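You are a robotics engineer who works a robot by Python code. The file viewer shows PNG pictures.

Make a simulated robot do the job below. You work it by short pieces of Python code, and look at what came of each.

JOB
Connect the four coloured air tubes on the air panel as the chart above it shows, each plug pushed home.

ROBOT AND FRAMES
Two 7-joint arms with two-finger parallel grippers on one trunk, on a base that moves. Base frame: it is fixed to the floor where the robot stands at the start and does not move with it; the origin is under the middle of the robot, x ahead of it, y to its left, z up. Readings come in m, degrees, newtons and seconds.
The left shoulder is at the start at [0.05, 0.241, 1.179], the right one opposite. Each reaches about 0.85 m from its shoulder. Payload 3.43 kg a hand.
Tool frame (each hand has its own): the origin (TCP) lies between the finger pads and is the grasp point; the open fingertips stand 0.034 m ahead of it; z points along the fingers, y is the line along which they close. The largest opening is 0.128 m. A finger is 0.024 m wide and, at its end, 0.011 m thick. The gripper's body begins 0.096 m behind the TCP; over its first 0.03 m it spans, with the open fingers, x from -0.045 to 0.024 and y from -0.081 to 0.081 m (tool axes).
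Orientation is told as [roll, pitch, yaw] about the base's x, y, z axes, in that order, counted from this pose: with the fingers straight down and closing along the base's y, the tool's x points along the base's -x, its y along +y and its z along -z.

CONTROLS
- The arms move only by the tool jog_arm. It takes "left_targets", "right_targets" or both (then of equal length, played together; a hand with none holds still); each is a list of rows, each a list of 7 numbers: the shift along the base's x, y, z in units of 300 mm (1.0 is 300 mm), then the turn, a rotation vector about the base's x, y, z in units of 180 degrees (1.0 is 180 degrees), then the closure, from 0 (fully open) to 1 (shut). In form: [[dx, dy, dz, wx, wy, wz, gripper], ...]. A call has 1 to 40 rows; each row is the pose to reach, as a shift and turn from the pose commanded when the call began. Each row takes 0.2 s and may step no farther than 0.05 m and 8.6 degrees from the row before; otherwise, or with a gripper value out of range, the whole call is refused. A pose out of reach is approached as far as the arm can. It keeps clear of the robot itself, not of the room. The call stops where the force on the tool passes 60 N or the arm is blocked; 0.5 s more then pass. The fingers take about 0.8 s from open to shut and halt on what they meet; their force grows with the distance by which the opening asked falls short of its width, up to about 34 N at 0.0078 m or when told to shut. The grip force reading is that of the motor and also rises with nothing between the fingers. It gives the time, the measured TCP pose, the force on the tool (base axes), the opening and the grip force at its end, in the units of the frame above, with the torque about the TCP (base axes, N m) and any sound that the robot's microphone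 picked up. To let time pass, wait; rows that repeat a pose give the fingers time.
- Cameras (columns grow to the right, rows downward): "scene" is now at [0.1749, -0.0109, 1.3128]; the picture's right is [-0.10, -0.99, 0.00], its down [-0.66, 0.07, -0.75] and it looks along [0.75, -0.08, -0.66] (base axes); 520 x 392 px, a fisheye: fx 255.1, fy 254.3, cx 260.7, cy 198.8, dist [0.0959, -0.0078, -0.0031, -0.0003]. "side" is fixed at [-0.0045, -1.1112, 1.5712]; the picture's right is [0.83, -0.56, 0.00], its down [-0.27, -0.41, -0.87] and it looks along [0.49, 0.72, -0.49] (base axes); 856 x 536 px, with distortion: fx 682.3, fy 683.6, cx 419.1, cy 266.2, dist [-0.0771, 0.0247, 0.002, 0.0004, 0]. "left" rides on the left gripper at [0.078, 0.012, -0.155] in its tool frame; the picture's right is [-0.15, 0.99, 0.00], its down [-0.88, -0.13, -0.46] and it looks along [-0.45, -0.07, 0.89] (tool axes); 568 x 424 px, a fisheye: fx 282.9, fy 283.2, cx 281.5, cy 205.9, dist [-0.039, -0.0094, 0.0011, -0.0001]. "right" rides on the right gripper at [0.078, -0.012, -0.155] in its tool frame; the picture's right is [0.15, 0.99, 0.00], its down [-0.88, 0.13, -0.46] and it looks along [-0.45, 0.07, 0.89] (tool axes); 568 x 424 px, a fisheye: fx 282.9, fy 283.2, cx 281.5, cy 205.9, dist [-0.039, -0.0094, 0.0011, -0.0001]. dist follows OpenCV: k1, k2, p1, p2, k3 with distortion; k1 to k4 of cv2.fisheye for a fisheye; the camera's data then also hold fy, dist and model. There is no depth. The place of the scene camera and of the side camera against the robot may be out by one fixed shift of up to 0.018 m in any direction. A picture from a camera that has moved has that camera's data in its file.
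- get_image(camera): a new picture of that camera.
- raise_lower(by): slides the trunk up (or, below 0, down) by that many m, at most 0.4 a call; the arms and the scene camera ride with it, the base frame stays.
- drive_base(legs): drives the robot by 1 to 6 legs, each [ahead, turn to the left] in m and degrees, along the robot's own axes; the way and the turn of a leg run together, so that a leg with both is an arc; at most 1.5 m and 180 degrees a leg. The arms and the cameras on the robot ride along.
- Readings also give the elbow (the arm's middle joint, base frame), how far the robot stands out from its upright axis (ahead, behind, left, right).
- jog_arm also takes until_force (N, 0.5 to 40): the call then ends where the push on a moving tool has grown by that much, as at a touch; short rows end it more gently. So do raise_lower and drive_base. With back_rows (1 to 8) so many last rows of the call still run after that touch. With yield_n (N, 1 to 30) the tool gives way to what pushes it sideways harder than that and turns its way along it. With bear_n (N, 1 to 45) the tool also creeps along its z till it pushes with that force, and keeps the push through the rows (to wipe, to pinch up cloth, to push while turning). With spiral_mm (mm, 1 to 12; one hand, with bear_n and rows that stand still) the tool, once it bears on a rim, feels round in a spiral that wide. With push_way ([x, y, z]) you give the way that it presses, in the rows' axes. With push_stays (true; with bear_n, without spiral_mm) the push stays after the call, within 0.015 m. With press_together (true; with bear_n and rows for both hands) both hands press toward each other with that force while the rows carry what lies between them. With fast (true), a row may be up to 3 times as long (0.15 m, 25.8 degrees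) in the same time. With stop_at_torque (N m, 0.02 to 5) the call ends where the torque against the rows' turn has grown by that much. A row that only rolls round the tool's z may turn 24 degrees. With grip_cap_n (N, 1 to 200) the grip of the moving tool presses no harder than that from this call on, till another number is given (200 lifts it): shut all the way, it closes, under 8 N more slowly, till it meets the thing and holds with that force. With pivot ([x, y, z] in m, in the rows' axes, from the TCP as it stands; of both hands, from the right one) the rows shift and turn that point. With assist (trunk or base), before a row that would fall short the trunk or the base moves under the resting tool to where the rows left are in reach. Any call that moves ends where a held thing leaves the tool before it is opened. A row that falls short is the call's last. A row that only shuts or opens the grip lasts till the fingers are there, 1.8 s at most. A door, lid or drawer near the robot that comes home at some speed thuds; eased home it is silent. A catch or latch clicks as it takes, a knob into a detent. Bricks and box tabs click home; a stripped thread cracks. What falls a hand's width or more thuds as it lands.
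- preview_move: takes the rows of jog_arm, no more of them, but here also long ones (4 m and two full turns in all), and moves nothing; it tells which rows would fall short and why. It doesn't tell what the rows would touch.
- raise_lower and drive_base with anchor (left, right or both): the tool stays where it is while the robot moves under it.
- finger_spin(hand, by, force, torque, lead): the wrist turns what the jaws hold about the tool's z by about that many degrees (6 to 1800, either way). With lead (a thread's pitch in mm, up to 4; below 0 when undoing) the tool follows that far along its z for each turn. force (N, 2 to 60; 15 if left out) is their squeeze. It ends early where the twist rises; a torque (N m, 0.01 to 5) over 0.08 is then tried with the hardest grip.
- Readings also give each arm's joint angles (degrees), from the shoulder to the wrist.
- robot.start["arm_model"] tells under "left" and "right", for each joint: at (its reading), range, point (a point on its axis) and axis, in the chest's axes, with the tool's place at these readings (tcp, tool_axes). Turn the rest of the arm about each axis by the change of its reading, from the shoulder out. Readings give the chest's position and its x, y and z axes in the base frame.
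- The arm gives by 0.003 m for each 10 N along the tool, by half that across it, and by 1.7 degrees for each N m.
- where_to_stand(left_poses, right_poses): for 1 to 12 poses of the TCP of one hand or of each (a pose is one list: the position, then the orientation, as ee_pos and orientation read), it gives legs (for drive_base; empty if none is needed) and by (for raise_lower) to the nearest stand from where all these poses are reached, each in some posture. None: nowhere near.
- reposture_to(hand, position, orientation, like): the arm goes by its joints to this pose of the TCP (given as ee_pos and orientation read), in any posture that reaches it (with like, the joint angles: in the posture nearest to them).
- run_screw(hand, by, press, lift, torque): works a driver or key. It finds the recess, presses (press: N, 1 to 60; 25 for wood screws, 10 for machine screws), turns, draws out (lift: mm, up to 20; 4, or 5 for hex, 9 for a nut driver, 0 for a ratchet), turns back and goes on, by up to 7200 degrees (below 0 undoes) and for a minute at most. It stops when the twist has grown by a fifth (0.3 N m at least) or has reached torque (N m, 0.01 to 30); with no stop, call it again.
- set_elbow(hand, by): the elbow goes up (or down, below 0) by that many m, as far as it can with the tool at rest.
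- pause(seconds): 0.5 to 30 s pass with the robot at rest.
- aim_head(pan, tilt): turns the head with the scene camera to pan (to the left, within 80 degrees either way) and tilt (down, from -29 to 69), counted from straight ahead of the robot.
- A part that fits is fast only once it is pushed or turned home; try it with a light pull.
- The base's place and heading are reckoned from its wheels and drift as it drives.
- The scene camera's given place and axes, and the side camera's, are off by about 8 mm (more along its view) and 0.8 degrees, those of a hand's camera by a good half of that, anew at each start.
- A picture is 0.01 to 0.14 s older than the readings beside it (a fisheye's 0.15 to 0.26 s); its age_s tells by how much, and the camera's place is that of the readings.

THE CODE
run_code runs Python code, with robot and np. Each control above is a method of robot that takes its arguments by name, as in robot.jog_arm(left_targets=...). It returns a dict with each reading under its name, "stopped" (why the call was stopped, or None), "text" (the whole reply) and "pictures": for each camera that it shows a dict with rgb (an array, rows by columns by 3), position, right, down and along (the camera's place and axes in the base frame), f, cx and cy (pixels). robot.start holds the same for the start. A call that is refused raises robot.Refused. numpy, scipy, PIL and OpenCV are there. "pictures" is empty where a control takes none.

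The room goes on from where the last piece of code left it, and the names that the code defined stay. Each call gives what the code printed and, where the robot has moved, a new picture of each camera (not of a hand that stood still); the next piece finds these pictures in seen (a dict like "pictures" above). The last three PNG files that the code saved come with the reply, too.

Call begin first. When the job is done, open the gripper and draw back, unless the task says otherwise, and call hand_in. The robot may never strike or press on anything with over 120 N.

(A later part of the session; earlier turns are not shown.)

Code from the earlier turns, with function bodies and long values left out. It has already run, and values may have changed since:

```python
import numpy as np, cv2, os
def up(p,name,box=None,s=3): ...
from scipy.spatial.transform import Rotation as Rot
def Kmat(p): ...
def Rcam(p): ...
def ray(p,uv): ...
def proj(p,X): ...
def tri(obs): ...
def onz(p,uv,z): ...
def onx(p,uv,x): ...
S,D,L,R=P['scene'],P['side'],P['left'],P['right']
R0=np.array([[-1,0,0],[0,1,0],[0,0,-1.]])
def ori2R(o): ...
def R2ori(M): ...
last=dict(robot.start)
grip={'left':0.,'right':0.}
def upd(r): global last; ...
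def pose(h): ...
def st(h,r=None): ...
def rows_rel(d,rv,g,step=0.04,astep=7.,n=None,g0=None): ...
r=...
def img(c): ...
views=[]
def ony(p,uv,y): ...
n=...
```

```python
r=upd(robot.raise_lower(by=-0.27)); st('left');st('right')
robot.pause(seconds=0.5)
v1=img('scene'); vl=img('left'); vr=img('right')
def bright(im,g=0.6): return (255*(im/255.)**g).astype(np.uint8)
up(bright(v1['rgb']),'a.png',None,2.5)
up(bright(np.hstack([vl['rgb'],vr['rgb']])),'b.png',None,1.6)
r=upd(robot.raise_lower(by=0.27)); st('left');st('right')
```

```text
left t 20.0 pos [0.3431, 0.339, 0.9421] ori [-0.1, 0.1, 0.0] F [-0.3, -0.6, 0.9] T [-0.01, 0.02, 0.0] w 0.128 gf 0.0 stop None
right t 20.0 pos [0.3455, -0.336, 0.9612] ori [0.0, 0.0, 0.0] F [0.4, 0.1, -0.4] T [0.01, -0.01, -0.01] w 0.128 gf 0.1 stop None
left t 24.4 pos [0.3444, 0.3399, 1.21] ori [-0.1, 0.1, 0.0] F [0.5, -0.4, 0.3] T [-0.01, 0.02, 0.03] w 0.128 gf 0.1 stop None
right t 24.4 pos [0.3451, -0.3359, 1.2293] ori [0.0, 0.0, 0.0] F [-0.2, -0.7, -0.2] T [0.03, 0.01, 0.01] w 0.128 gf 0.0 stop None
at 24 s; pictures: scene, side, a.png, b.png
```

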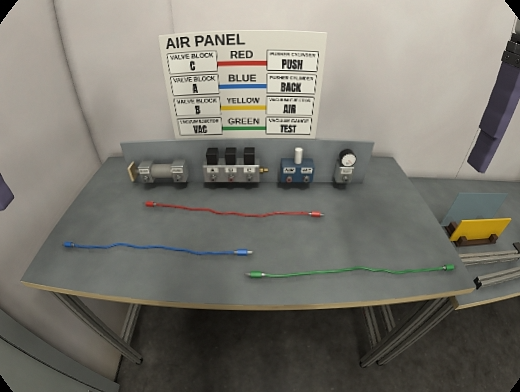

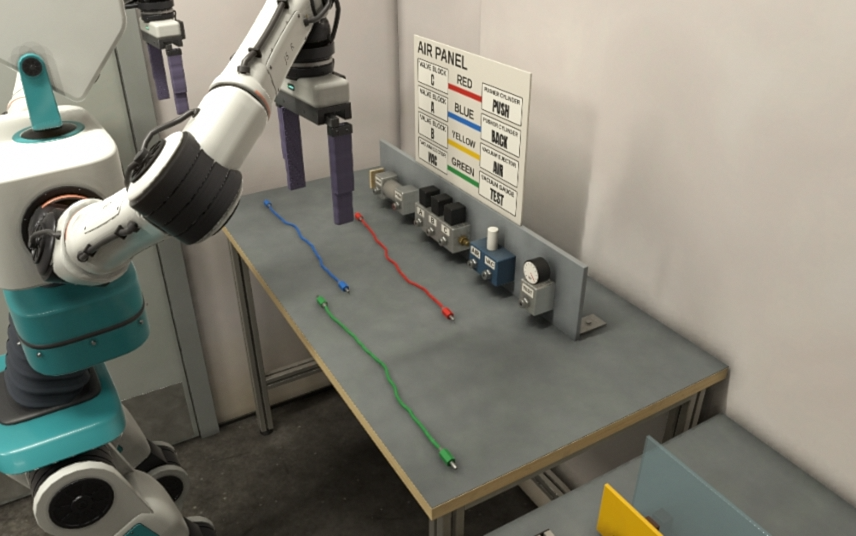

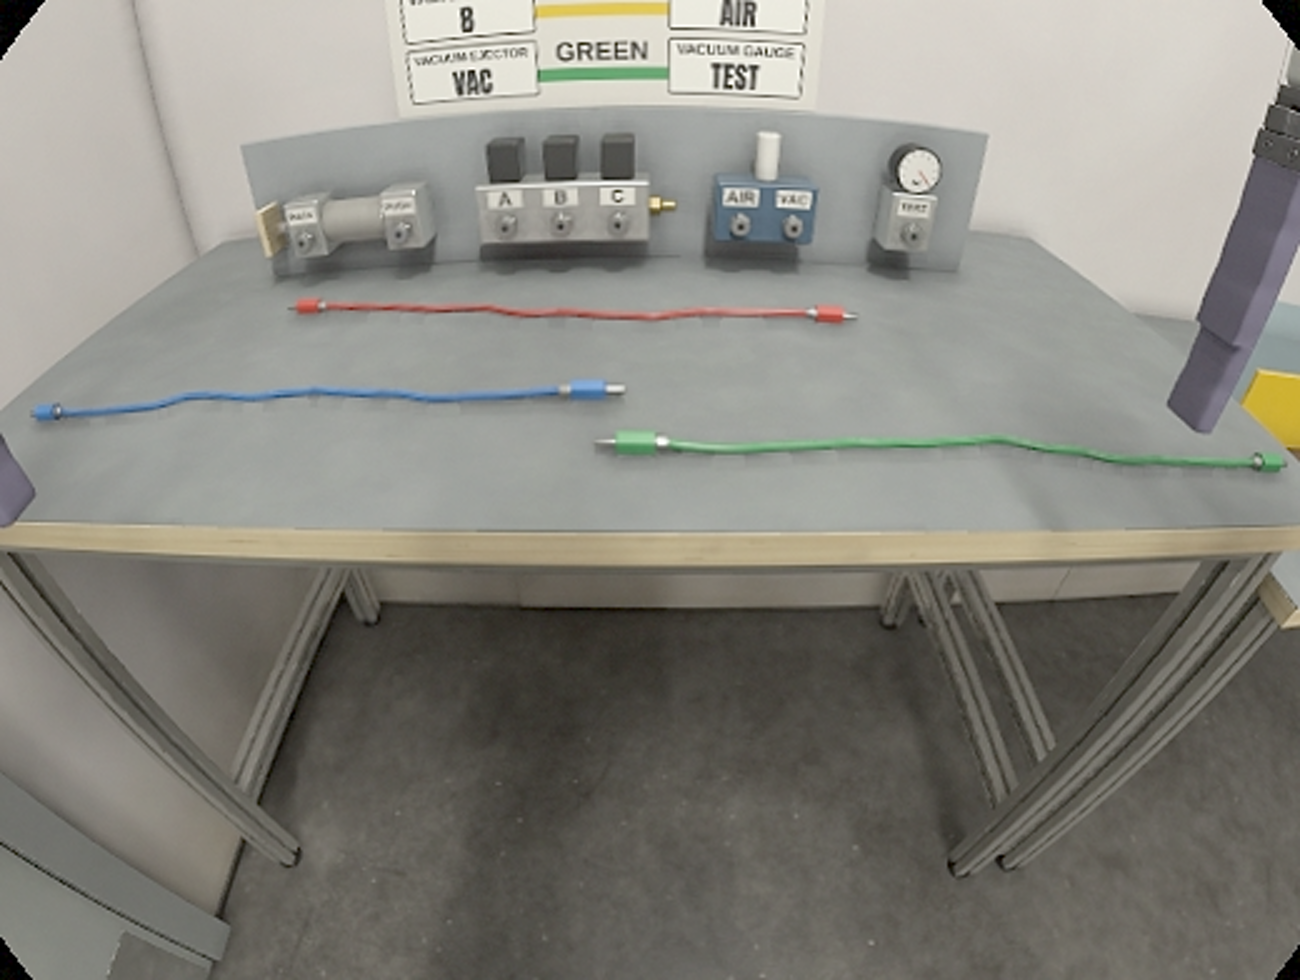

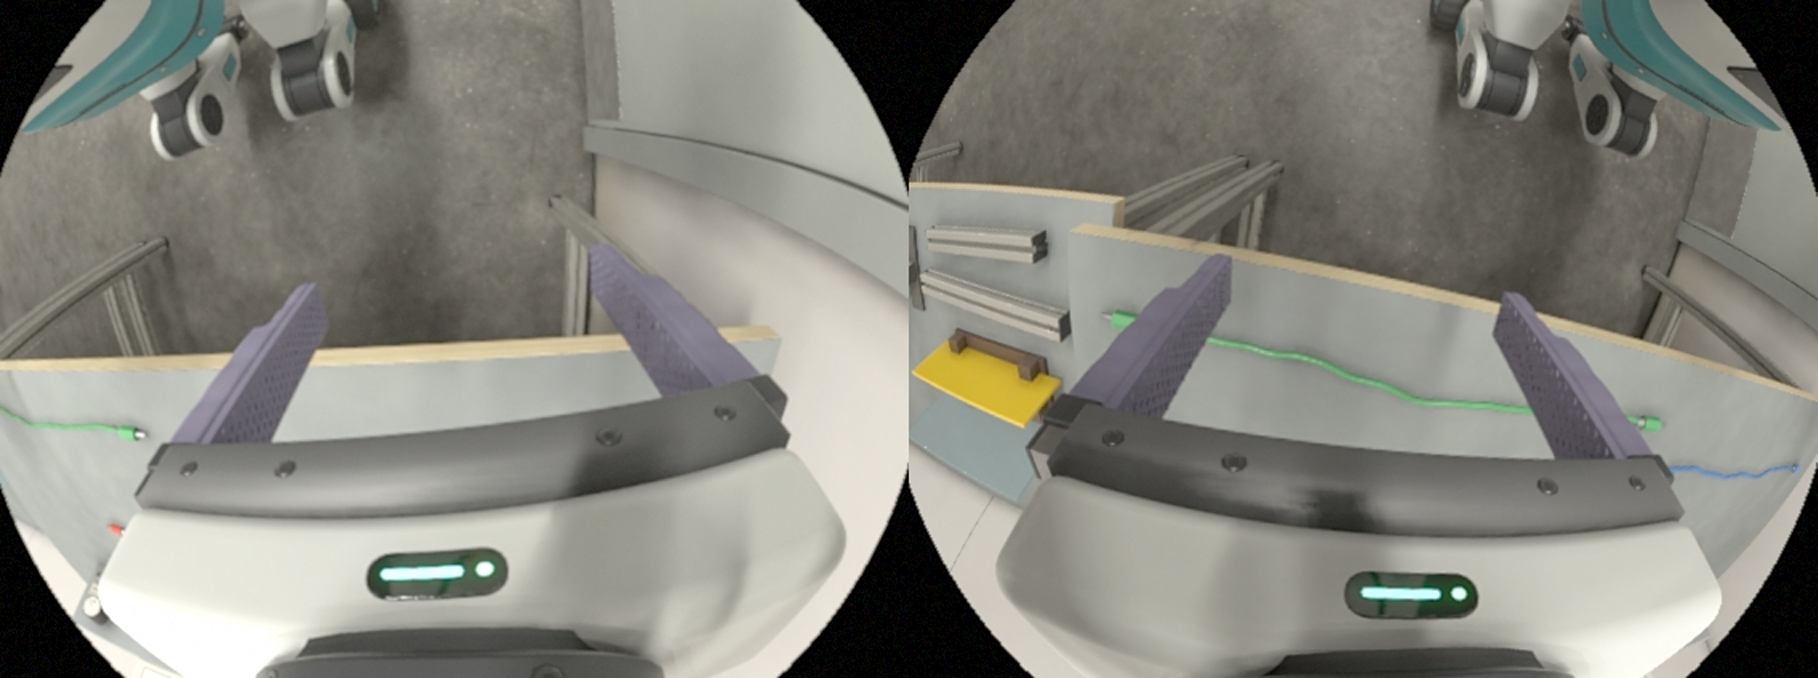

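```python
def plan(h,pos=None,M=None,g=None,step=0.04,astep=7.,n=None):
    p0,M0=pose(h)
    d=np.zeros(3) if pos is None else np.array(pos,float)-p0
    if M is not None and np.shape(M)==(3,): M=ori2R(M)
    rv=np.zeros(3) if M is None else Rot.from_matrix(M@M0.T).as_rotvec()
    return rows_rel(d,rv,grip[h] if g is None else g,step,astep,n)
def jog(h,rows,**kw):
    r=upd(robot.jog_arm(**{h+'_targets':rows},**kw)); grip[h]=rows[-1][6]; return r
def goto(h,pos=None,M=None,g=None,step=0.04,astep=7.,n=None,q=False,**kw):
    r=jog(h,plan(h,pos,M,g,step,astep,n),**kw)
    if not q: st(h,r)
    return r
def prev(h,pos=None,M=None,g=None):
    r=robot.preview_move(**{h+'_targets':plan(h,pos,M,g)}); print(r['text'])
goto('left',[0.36,0.26,1.15])
goto('right',[0.36,-0.30,1.15])
print(last['left_elbow'],last['right_elbow'],last['stands out'])
r=upd(robot.drive_base(legs=[[0.17,0]],until_force=10)); print(r['text'])
```

```text
left t 25.6 pos [0.3582, 0.2608, 1.1501] ori [-0.1, 0.1, 0.0] F [-0.1, -0.2, 0.1] T [-0.01, 0.0, -0.04] w 0.128 gf 0.1 stop None
right t 26.8 pos [0.3594, -0.2997, 1.1517] ori [0.0, 0.1, 0.0] F [0.5, 0.2, 0.2] T [0.0, -0.03, 0.0] w 0.128 gf 0.1 stop None
[0.1695, 0.4875, 1.3228] [0.1491, -0.5039, 1.3082] [0.408, 0.28, 0.557, 0.573]
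t: 30.8
left_ee_pos: [0.5361, 0.2626, 1.1506]
left_orientation: [-0.2, 0.1, 0.3]
left_ft_force: [0.5, -1.1, 0.2]
left_wrist_torque: [0.04, -0.01, -0.01]
left_gripper_width: 0.128
left_grip_force: 0.0
left_joint angles: [141.5, 56.1, -111.9, 112.4, -56.3, 100.1, -126.1]
left_elbow: [0.351, 0.4887, 1.3194]
right_ee_pos: [0.5381, -0.2962, 1.1496]
right_orientation: [0.1, 0.0, 0.3]
right_ft_force: [0.8, -0.3, -0.2]
right_wrist_torque: [0.0, -0.02, 0.01]
right_gripper_width: 0.128
right_grip_force: 0.0
right_joint angles: [145.2, 61.0, -116.3, 111.5, 121.8, -102.5, 48.0]
right_elbow: [0.3317, -0.501, 1.3131]
trunk travel left (down, up): [-0.351, 0.05]
robot x, y, heading: [0.1787, 0.0013, 0.0]
stands out: [0.407, 0.28, 0.557, 0.573]
chest position: [0.1783, 0.0015, 1.1793]
chest axes: [[1.0, 0.0042, 0.0001], [-0.0042, 1.0, 0.0], [-0.0001, 0.0, 1.0]]
head pan, tilt: [-4.0, 40.1]
at 31 s; pictures: scene, right, left, side
```

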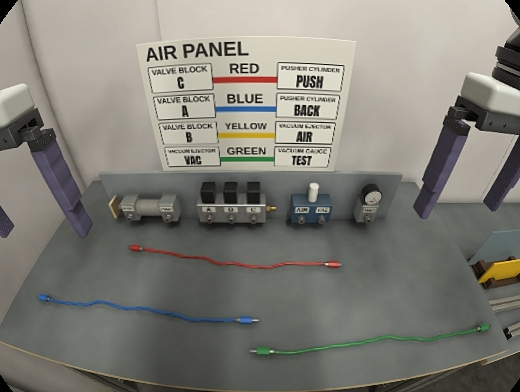

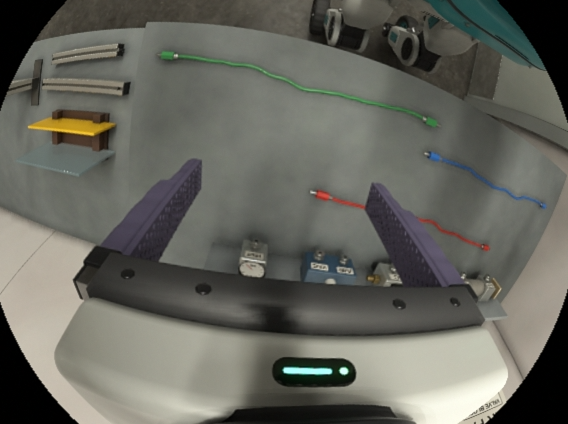

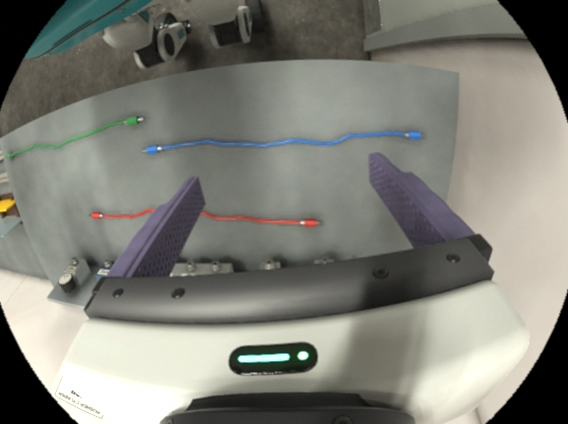

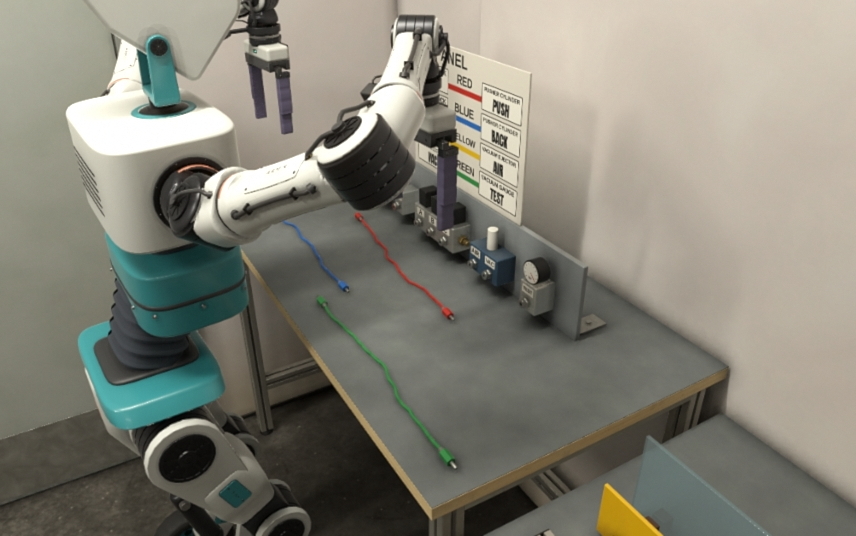

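```python
def RM(yaw,ty=0,tx=0):
    # yaw about z first, then tilt forward (toward +x) by ty, then toward +y by tx
    return Rot.from_euler('x',tx,degrees=True).as_matrix()@Rot.from_euler('y',-ty,degrees=True).as_matrix()@Rot.from_euler('z',yaw,degrees=True).as_matrix()@R0
goto('right',[0.60,-0.38,1.11],RM(160))
print(last['right_joint angles'])
prev('right',[0.87,-0.38,1.09],RM(160,22))
```

```text
right t 35.7 pos [0.5991, -0.3817, 1.1111] ori [0.1, -0.2, 160.1] F [-1.0, 0.2, 0.2] T [0.0, -0.01, 0.01] w 0.128 gf 0.0 stop None
[125.4, 66.7, -104.4, 97.9, 106.5, -106.4, -128.1]
every row is in reach
at 36 s; pictures: scene, right, side
```

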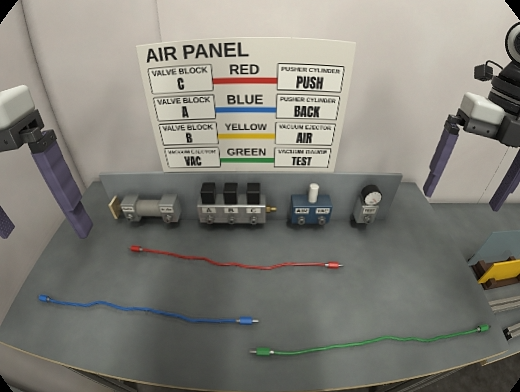

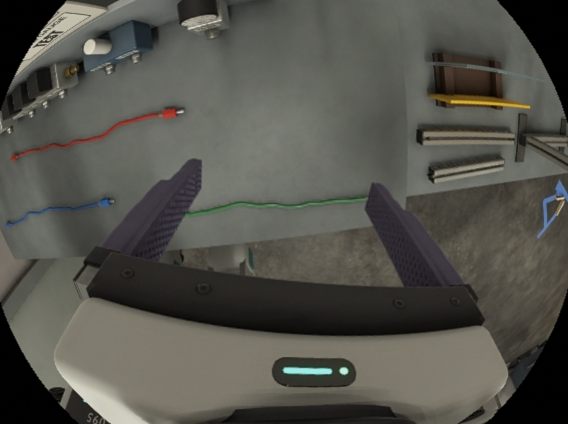

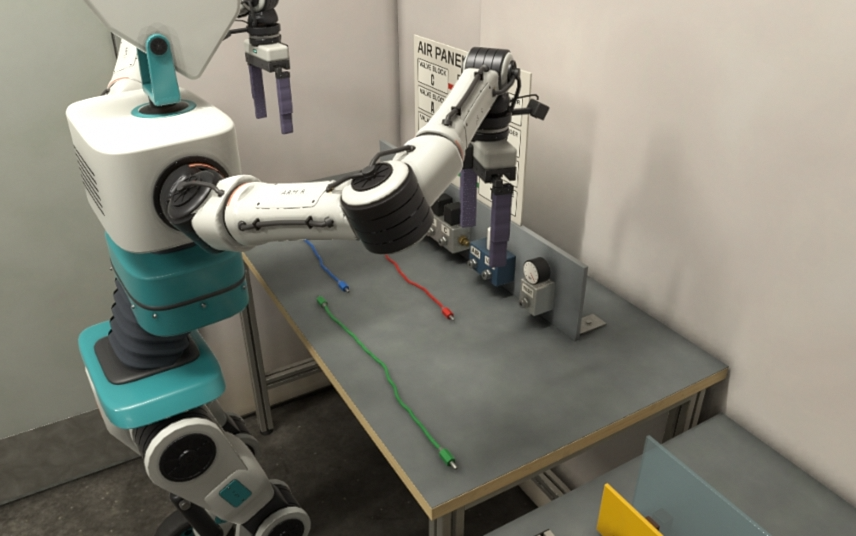

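```python
goto('right',[0.87,-0.38,1.09],RM(160,22),step=0.03)
robot.pause(seconds=0.5)
v=img('right'); print(v['position']); up(bright(v['rgb'],0.8),'a.png',None,2.5)
```

```text
right t 38.2 pos [0.8696, -0.3765, 1.0879] ori [-8.0, 20.6, 158.6] F [0.4, 0.3, 0.0] T [0.01, -0.01, 0.02] w 0.128 gf 0.0 stop None
[ 0.8812 -0.393   1.2604]
at 39 s; pictures: scene, right, side, a.png
```

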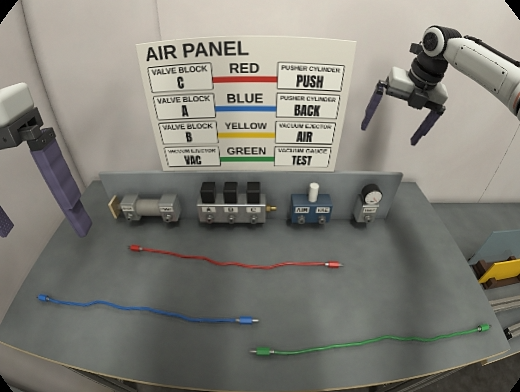

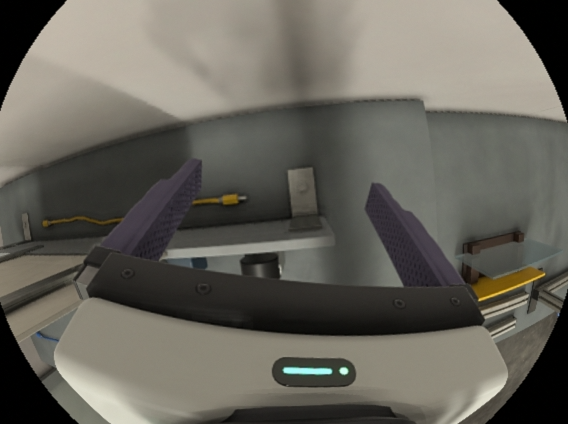

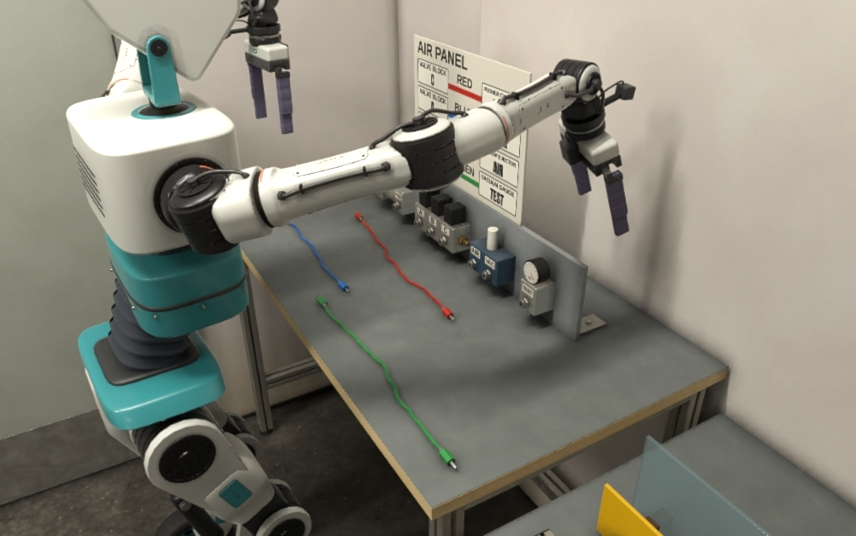

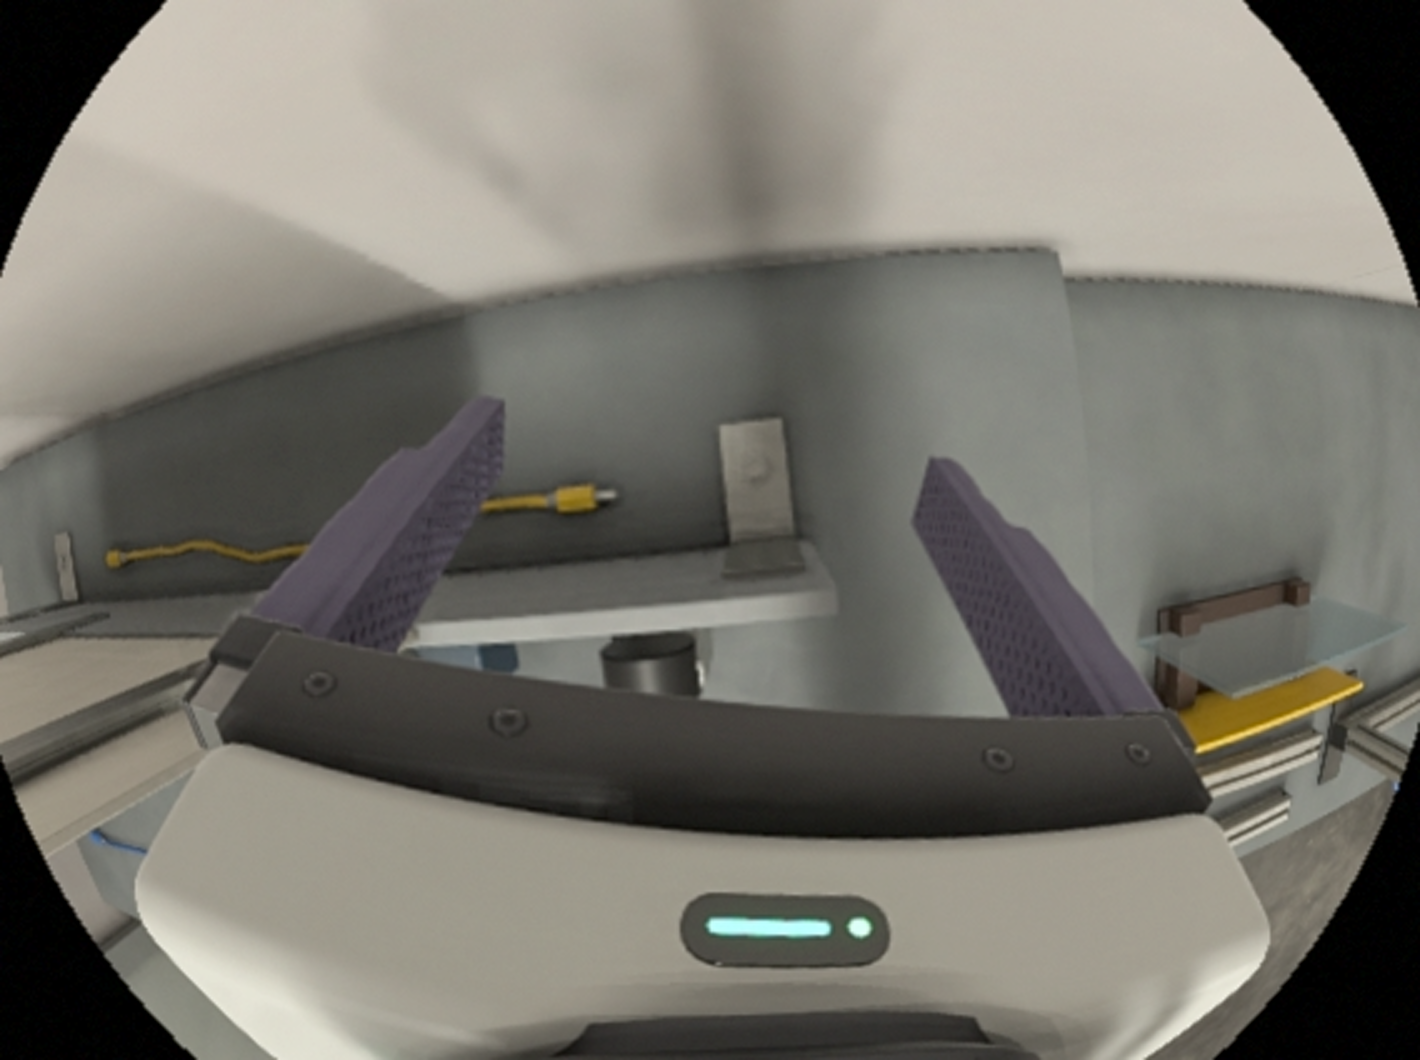

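```python
vy=v
for n,uv,z in [('plugR',(230,199.5),0.825),('tip',(248,197.5),0.825),('rear',(219,200),0.825),('plugL',(45,223),0.825),('panel back bottom',(285,217.5),0.815),('pbb2',(190,229),0.815),('pbb3',(60,239),0.815),('bracket',(288,170),0.818),('bracket2',(313,167),0.818),('table back',(300,104),0.815),('tb2',(190,123),0.815),('tb corner',(423,100),0.815),('panel top R back',(333,237),0.975),('panel top R front',(334,245),0.975),('brL',(26,214),0.818)]:
    print(n,onz(vy,uv,z))
up(bright(vy['rgb'],0.7),'a.png',(0,150,350,350),4.5)
print(last['right_joint angles'],last['right_elbow'],last['chest position'])
```

```text
plugR [ 0.873  -0.2739  0.825 ]
tip [ 0.8707 -0.3033  0.825 ]
rear [ 0.8756 -0.2556  0.825 ]
plugL [0.9099 0.2202 0.825 ]
panel back bottom [ 0.8284 -0.3539  0.815 ]
pbb2 [ 0.8366 -0.1898  0.815 ]
pbb3 [0.864  0.1773 0.815 ]
bracket [ 0.9014 -0.3725  0.818 ]
bracket2 [ 0.8989 -0.4119  0.818 ]
table back [ 1.0036 -0.4115  0.815 ]
tb2 [ 1.015  -0.2239  0.815 ]
tb corner [ 0.984  -0.6265  0.815 ]
panel top R back [ 0.8186 -0.413   0.975 ]
panel top R front [ 0.8101 -0.4127  0.975 ]
brL [0.9494 0.332  0.818 ]
[107.6, 34.4, -102.4, 42.7, 98.6, -77.2, -152.1] [0.4877, -0.3958, 1.2535] [0.177, 0.0002, 1.1779]
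at 39 s; pictures: a.png
```

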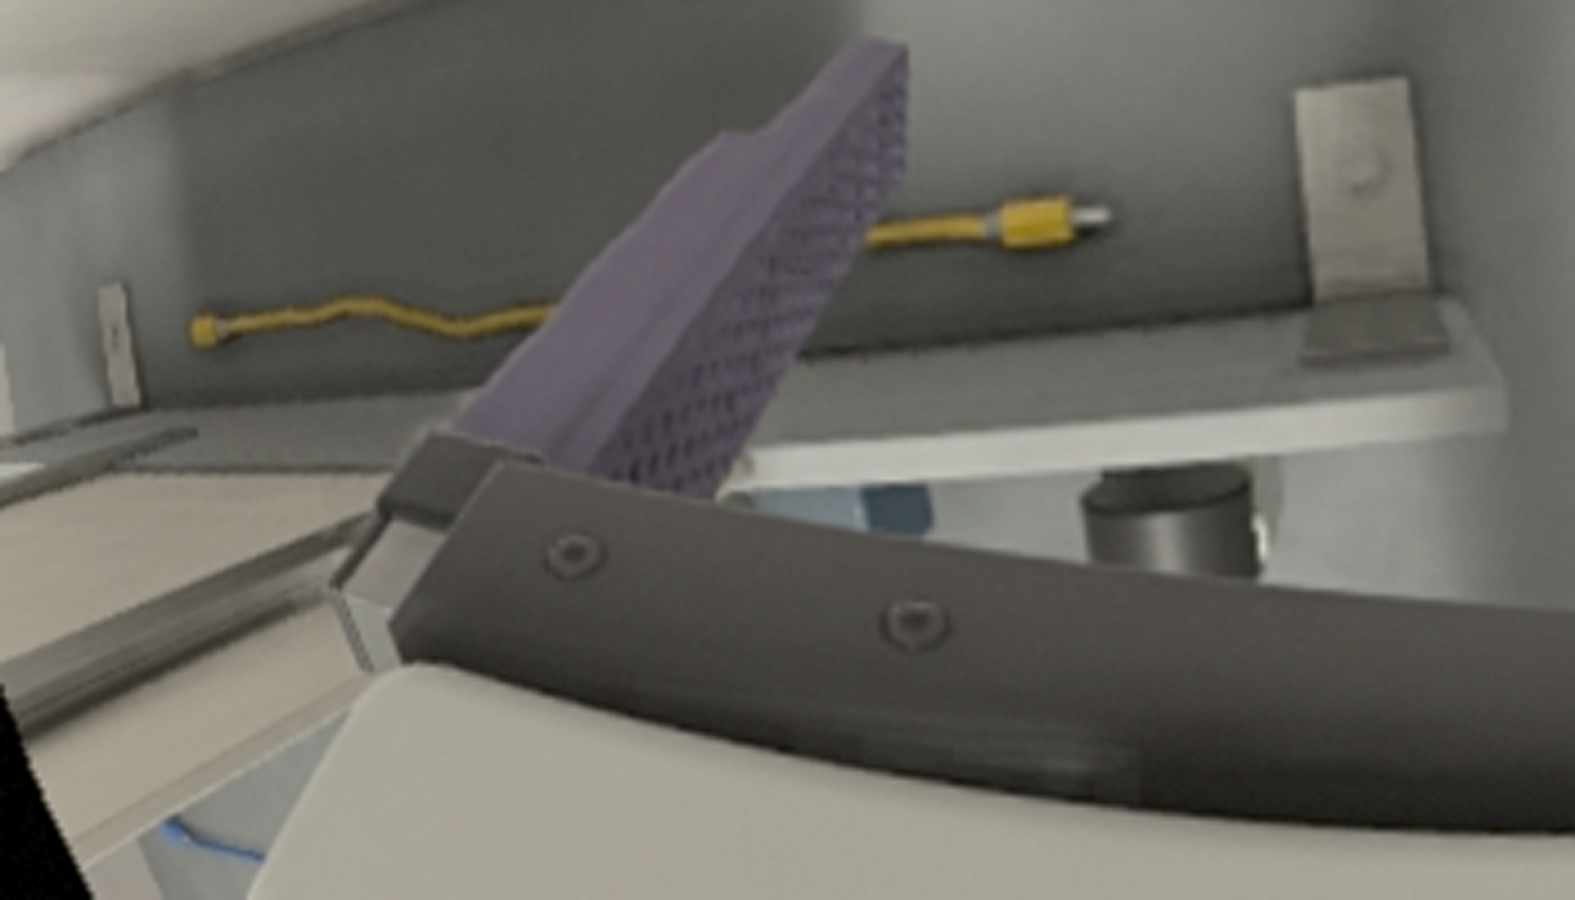

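```python
def snap(h):
    r=robot.pause(seconds=0.5); upd(r)
    p=img(h); p['tp'],p['tR']=pose(h); p['h']=h
    return p
goto('right',[0.60,-0.36,1.10],RM(160),step=0.03)
calR=[]
for pos,M in [([0.56,-0.18,1.0],RM(150)),([0.56,-0.14,0.96],RM(90,0,15)),([0.58,-0.12,0.97],RM(45,10)),([0.58,-0.10,0.95],RM(0,0)),([0.66,-0.16,0.93],RM(0,25)),([0.58,-0.16,0.98],RM(-45,10)),([0.58,-0.22,0.95],RM(-90,0,-15)),([0.55,-0.1,1.02],RM(-70,0,0))]:
    goto('right',pos,M,g=0.0); calR.append(snap('right'))
up(np.vstack([np.hstack([c['rgb'] for c in calR[:4]]),np.hstack([c['rgb'] for c in calR[4:]])]),'a.png',None,0.85)
```

```text
right t 41.1 pos [0.5981, -0.362, 1.1004] ori [-0.1, 0.3, 159.6] F [0.2, 0.8, -0.8] T [-0.01, 0.01, -0.01] w 0.128 gf 0.2 stop None
right t 42.8 pos [0.5614, -0.1811, 0.999] ori [0.1, -0.1, 150.4] F [0.1, 0.4, 0.6] T [0.0, -0.02, 0.02] w 0.128 gf 0.1 stop None
right t 45.5 pos [0.5613, -0.139, 0.9623] ori [0.2, -14.9, 89.6] F [0.4, 0.3, 0.6] T [-0.01, 0.01, -0.02] w 0.128 gf 0.0 stop None
right t 47.9 pos [0.5822, -0.1211, 0.9695] ori [-7.2, -7.0, 45.2] F [0.4, -0.2, -0.3] T [0.03, 0.03, 0.0] w 0.128 gf 0.0 stop None
right t 50.2 pos [0.5793, -0.1, 0.9516] ori [0.0, -0.2, 0.2] F [0.5, -0.1, 0.1] T [0.0, -0.03, 0.06] w 0.128 gf 0.1 stop None
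right t 51.9 pos [0.6587, -0.1589, 0.9283] ori [0.3, -25.0, -0.3] F [0.3, 0.8, -0.6] T [-0.01, -0.02, -0.01] w 0.128 gf 0.0 stop None
right t 54.2 pos [0.5786, -0.1611, 0.9795] ori [7.2, -7.2, -45.7] F [-0.2, 0.1, 0.8] T [-0.02, -0.02, -0.01] w 0.128 gf 0.0 stop None
right t 56.5 pos [0.5812, -0.2197, 0.9523] ori [0.1, -15.1, -90.4] F [0.4, 0.6, -0.7] T [0.0, 0.01, -0.02] w 0.128 gf 0.0 stop None
right t 58.2 pos [0.5504, -0.0965, 1.0164] ori [-0.3, 0.1, -69.5] F [0.5, 0.0, -0.3] T [0.03, -0.02, 0.01] w 0.128 gf 0.0 stop None
at 59 s; pictures: scene, right, side, a.png
```

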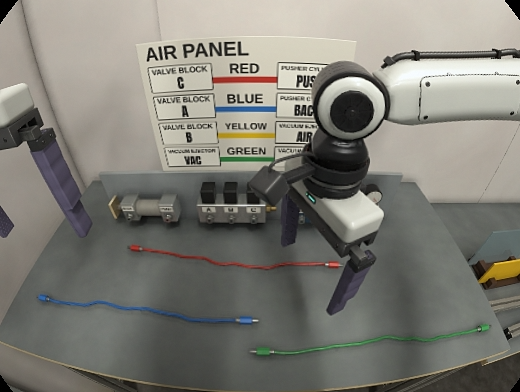

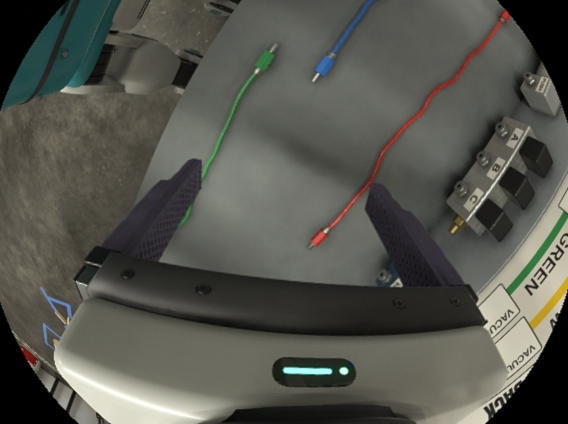

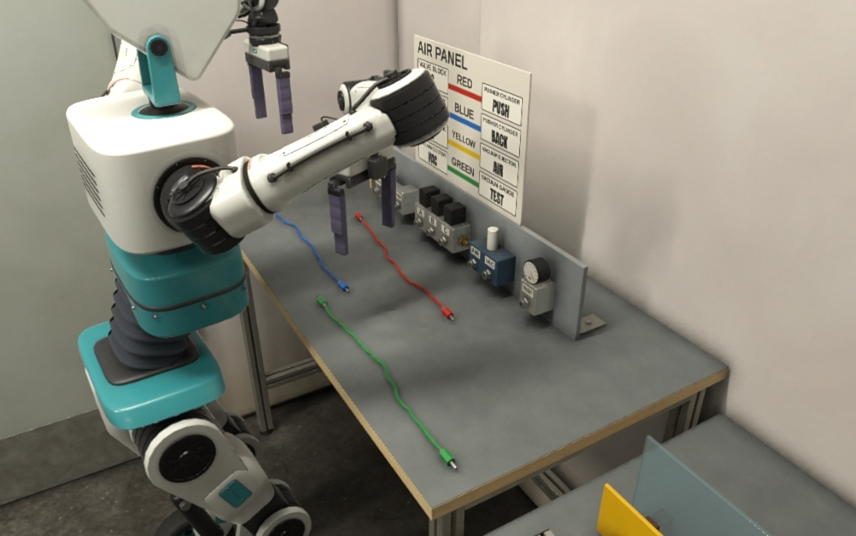

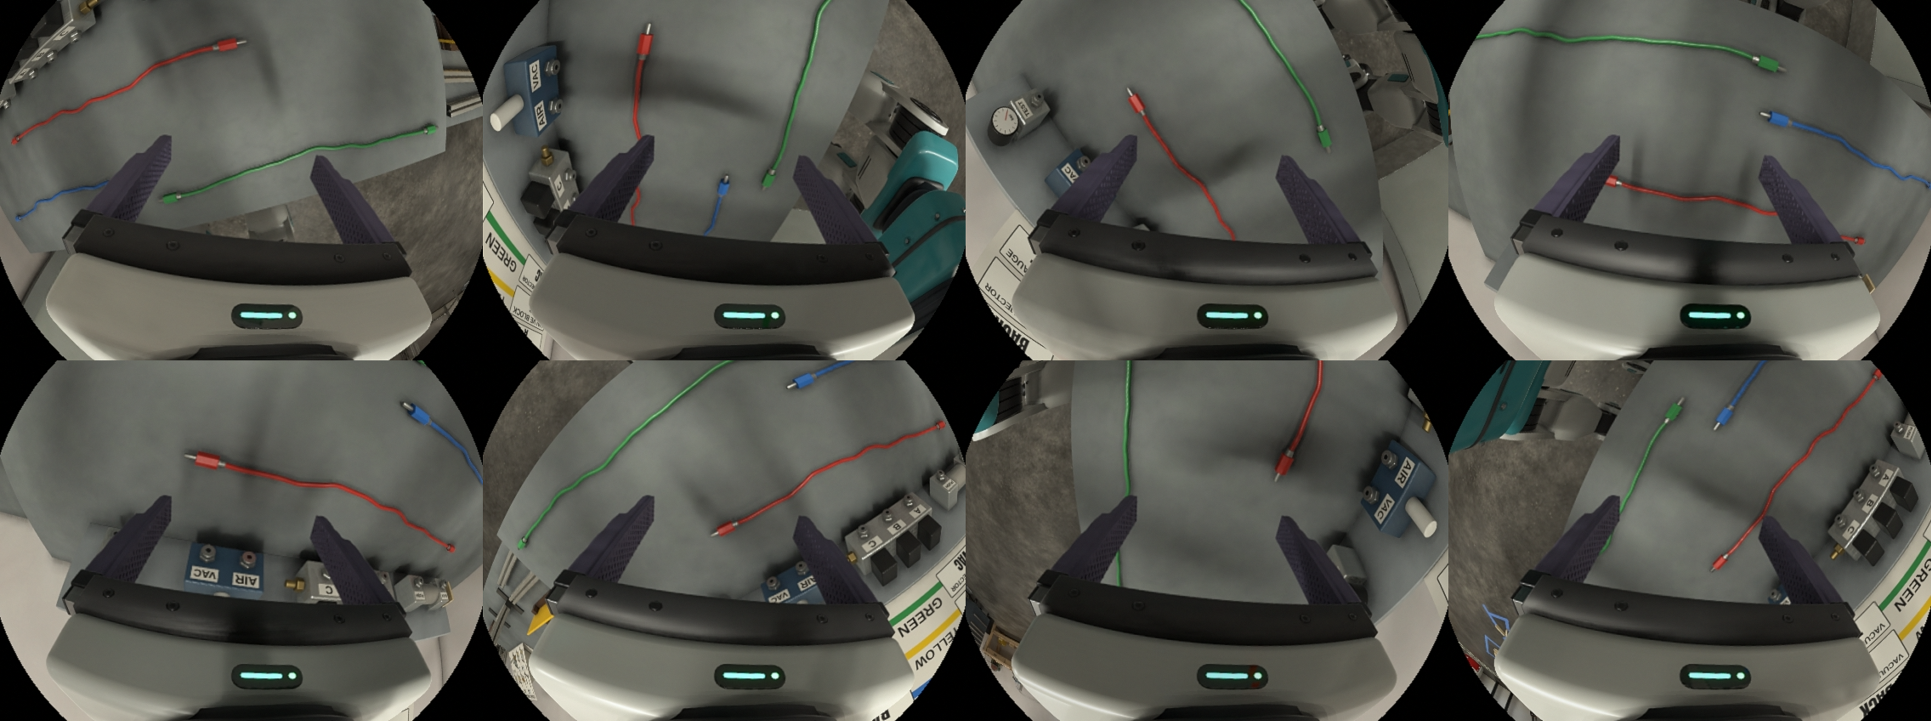

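```python
goto('right',[0.56,-0.33,1.05],RM(0,10))
calL=[]
for pos,M in [([0.58,0.22,1.0],RM(0,0)),([0.58,0.20,0.96],RM(-45,10)),([0.58,0.18,0.97],RM(-90,0,-15)),([0.60,0.14,0.95],RM(-20,10)),([0.67,0.17,0.93],RM(0,25)),([0.60,0.22,0.98],RM(45,10)),([0.60,0.30,0.95],RM(90,0,15)),([0.56,0.14,1.02],RM(70,0,0)),([0.57,0.2,1.02],RM(130,0,0))]:
    goto('left',pos,M,g=0.0,q=True); calL.append(snap('left')); print(last['left_elbow'],last['left_joint angles'])
up(np.vstack([np.hstack([c['rgb'] for c in calL[i:i+3]]) for i in (0,3,6)]),'a.png',None,0.9)
```

```text
right t 61.3 pos [0.5597, -0.3325, 1.0536] ori [0.3, -10.2, 0.1] F [-0.2, 0.3, 0.3] T [-0.02, -0.01, 0.02] w 0.128 gf 0.0 stop None
[0.4147, 0.465, 1.2929] [123.3, 48.4, -119.8, 115.6, -72.1, 77.8, -120.9]
[0.4214, 0.4611, 1.2737] [118.8, 48.2, -120.6, 125.6, -89.0, 70.0, -151.3]
[0.4142, 0.4868, 1.2226] [102.3, 55.3, -101.1, 124.1, -89.8, 76.6, -172.5]
[0.4724, 0.4244, 1.2218] [99.7, 39.6, -100.9, 117.4, -95.2, 80.5, -122.0]
[0.4597, 0.4446, 1.2015] [95.0, 44.0, -104.2, 117.0, -116.9, 72.3, -101.0]
[0.4206, 0.4878, 1.2131] [98.7, 54.7, -94.7, 120.9, -93.4, 85.5, -69.0]
[0.4223, 0.4805, 1.2102] [98.1, 53.8, -101.1, 111.9, -95.2, 97.0, -32.9]
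[0.468, 0.4265, 1.2378] [102.3, 40.1, -90.0, 116.5, -78.3, 92.8, -33.3]
[0.4351, 0.4691, 1.2338] [105.3, 50.1, -93.5, 117.2, -77.7, 92.7, 16.6]
at 81 s; pictures: scene, right, left, side, a.png
```

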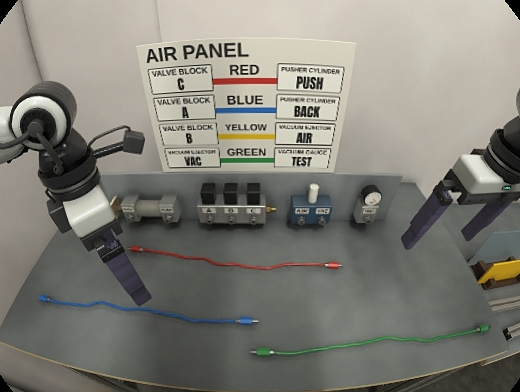

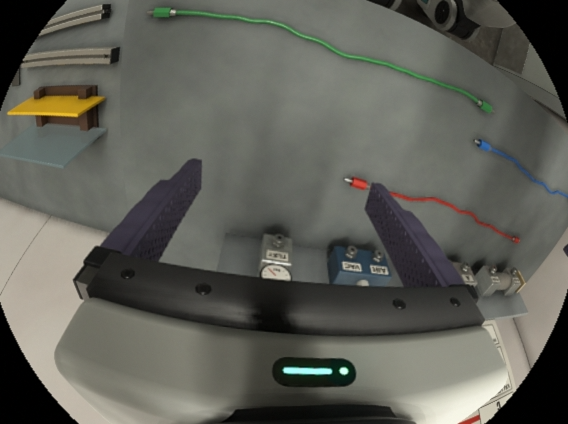

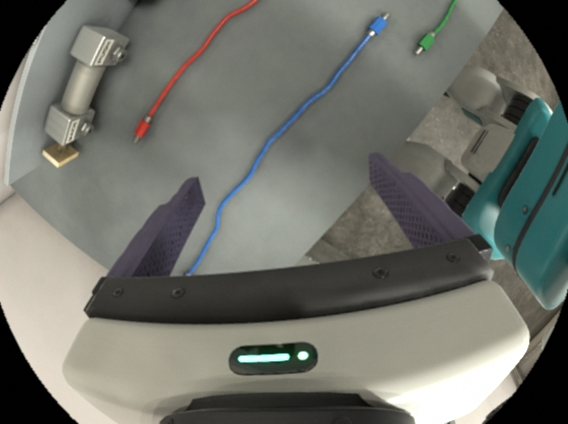

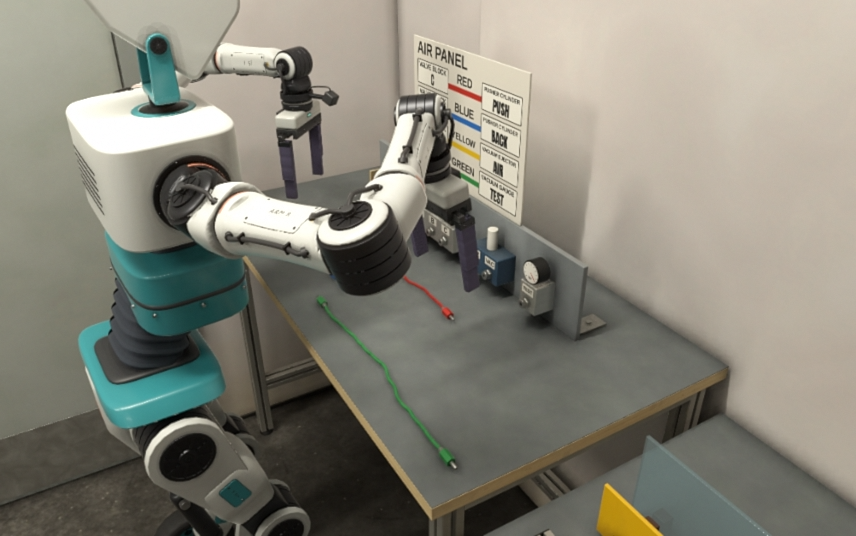

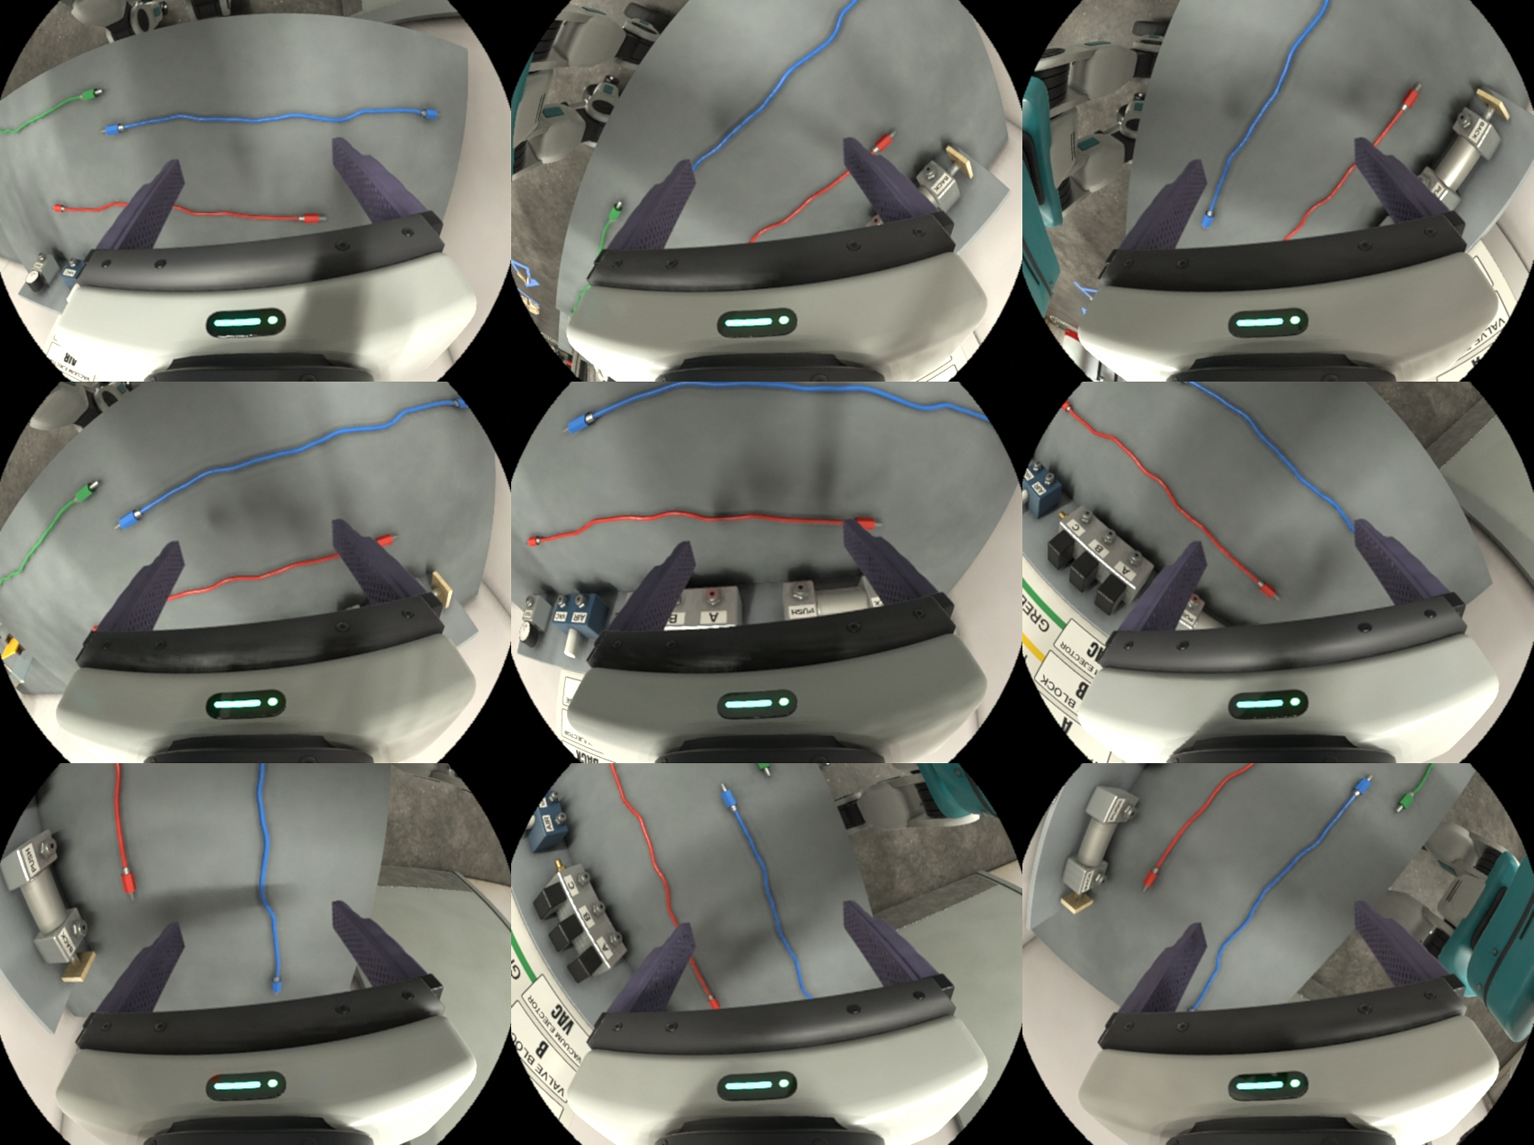

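```python
from scipy.optimize import least_squares
from scipy import ndimage as ndi
def chroma(im,c):
    f=im.astype(float); r,g,b=f[...,0],f[...,1],f[...,2]; s=r+g+b+20
    if c=='red': return (r-np.maximum(g,b))/s
    if c=='green': return (g-np.maximum(r,b))/s
    if c=='blue': return (b-r)/s
    if c=='yellow': return (np.minimum(r,g)-b)/s
TH=dict(red=0.13,green=0.085,blue=0.17,yellow=0.14)
def blob(p,c,X,win=None):
    uv=proj(p,X); dist=np.linalg.norm(X-p['position']); px=p['f']/dist
    w=int(max(14,0.03*px)); u0,v0=int(round(uv[0])),int(round(uv[1]))
    H,W=p['rgb'].shape[:2]
    if u0<8 or v0<8 or u0>W-8 or v0>H-8: return None
    pad=cv2.copyMakeBorder(p['rgb'],w,w,w,w,cv2.BORDER_CONSTANT)
    sub=pad[v0:v0+2*w+1,u0:u0+2*w+1]; s=4
    sub=cv2.resize(sub,None,fx=s,fy=s,interpolation=cv2.INTER_CUBIC)
    m=(chroma(sub,c)>TH[c]).astype(np.uint8); m=ndi.binary_fill_holes(m).astype(np.uint8)
    k=int(0.0105*px*s)|1
    m=cv2.morphologyEx(m,cv2.MORPH_OPEN,cv2.getStructuringElement(cv2.MORPH_ELLIPSE,(k,k)))
    n,lab,stt,cen=cv2.connectedComponentsWithStats(m)
    if n<2: return None
    i=1+np.argmax(stt[1:,4]); cc=(cen[i]+0.5)/s-0.5+[u0-w,v0-w]
    vis=sub.copy(); cs,_=cv2.findContours((lab==i).astype(np.uint8),cv2.RETR_EXTERNAL,cv2.CHAIN_APPROX_NONE); cv2.drawContours(vis,cs,-1,(255,255,255),1)
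    return cc,stt[i,4]/(s*px)**2*1e6,cv2.resize(vis,(120,120))
PL=dict(redR=('red',[0.665,-0.2,0.822]),redL=('red',[0.74,0.287,0.822]),blueR=('blue',[0.545,0.009,0.822]),blueL=('blue',[0.588,0.51,0.822]),greenL=('green',[0.48,-0.02,0.822]),greenR=('green',[0.44,-0.512,0.822]))
obs=[];tiles=[]
for i,p in enumerate(calR+calL):
    for n,(c,X) in PL.items():
        b=blob(p,c,np.array(X))
        if b is None: continue
        t=b[2].copy(); cv2.putText(t,f'{len(obs)} {b[1]:.0f}',(2,12),0,0.45,(255,255,0),1); tiles.append(t); obs.append((p,n,b[0],b[1]))
while len(tiles)%12: tiles.append(np.zeros((120,120,3),np.uint8))
up(np.vstack([np.hstack(tiles[i:i+12]) for i in range(0,len(tiles),12)]),'a.png',None,1.2)
for h,cs in (('right',calR),('left',calL)):
    a=np.array([c['tR'].T@(c['position']-c['tp']) for c in cs]); print(h,a.mean(0),a.std(0))
    b=np.array([Rot.from_matrix(c['tR'].T@Rcam(c)).as_rotvec(degrees=True) for c in cs]); print(b.mean(0),b.std(0))
```

```text
right [ 0.0773 -0.0115 -0.1562] [0.0004 0.0007 0.0009]
[-22.3389 -19.3287  79.9813] [0.0988 0.065  0.0955]
left [ 0.0769  0.0111 -0.1546] [0.0006 0.0012 0.0009]
[-20.0504 -23.1838  96.3637] [0.1017 0.07   0.0412]
at 81 s; pictures: a.png
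```

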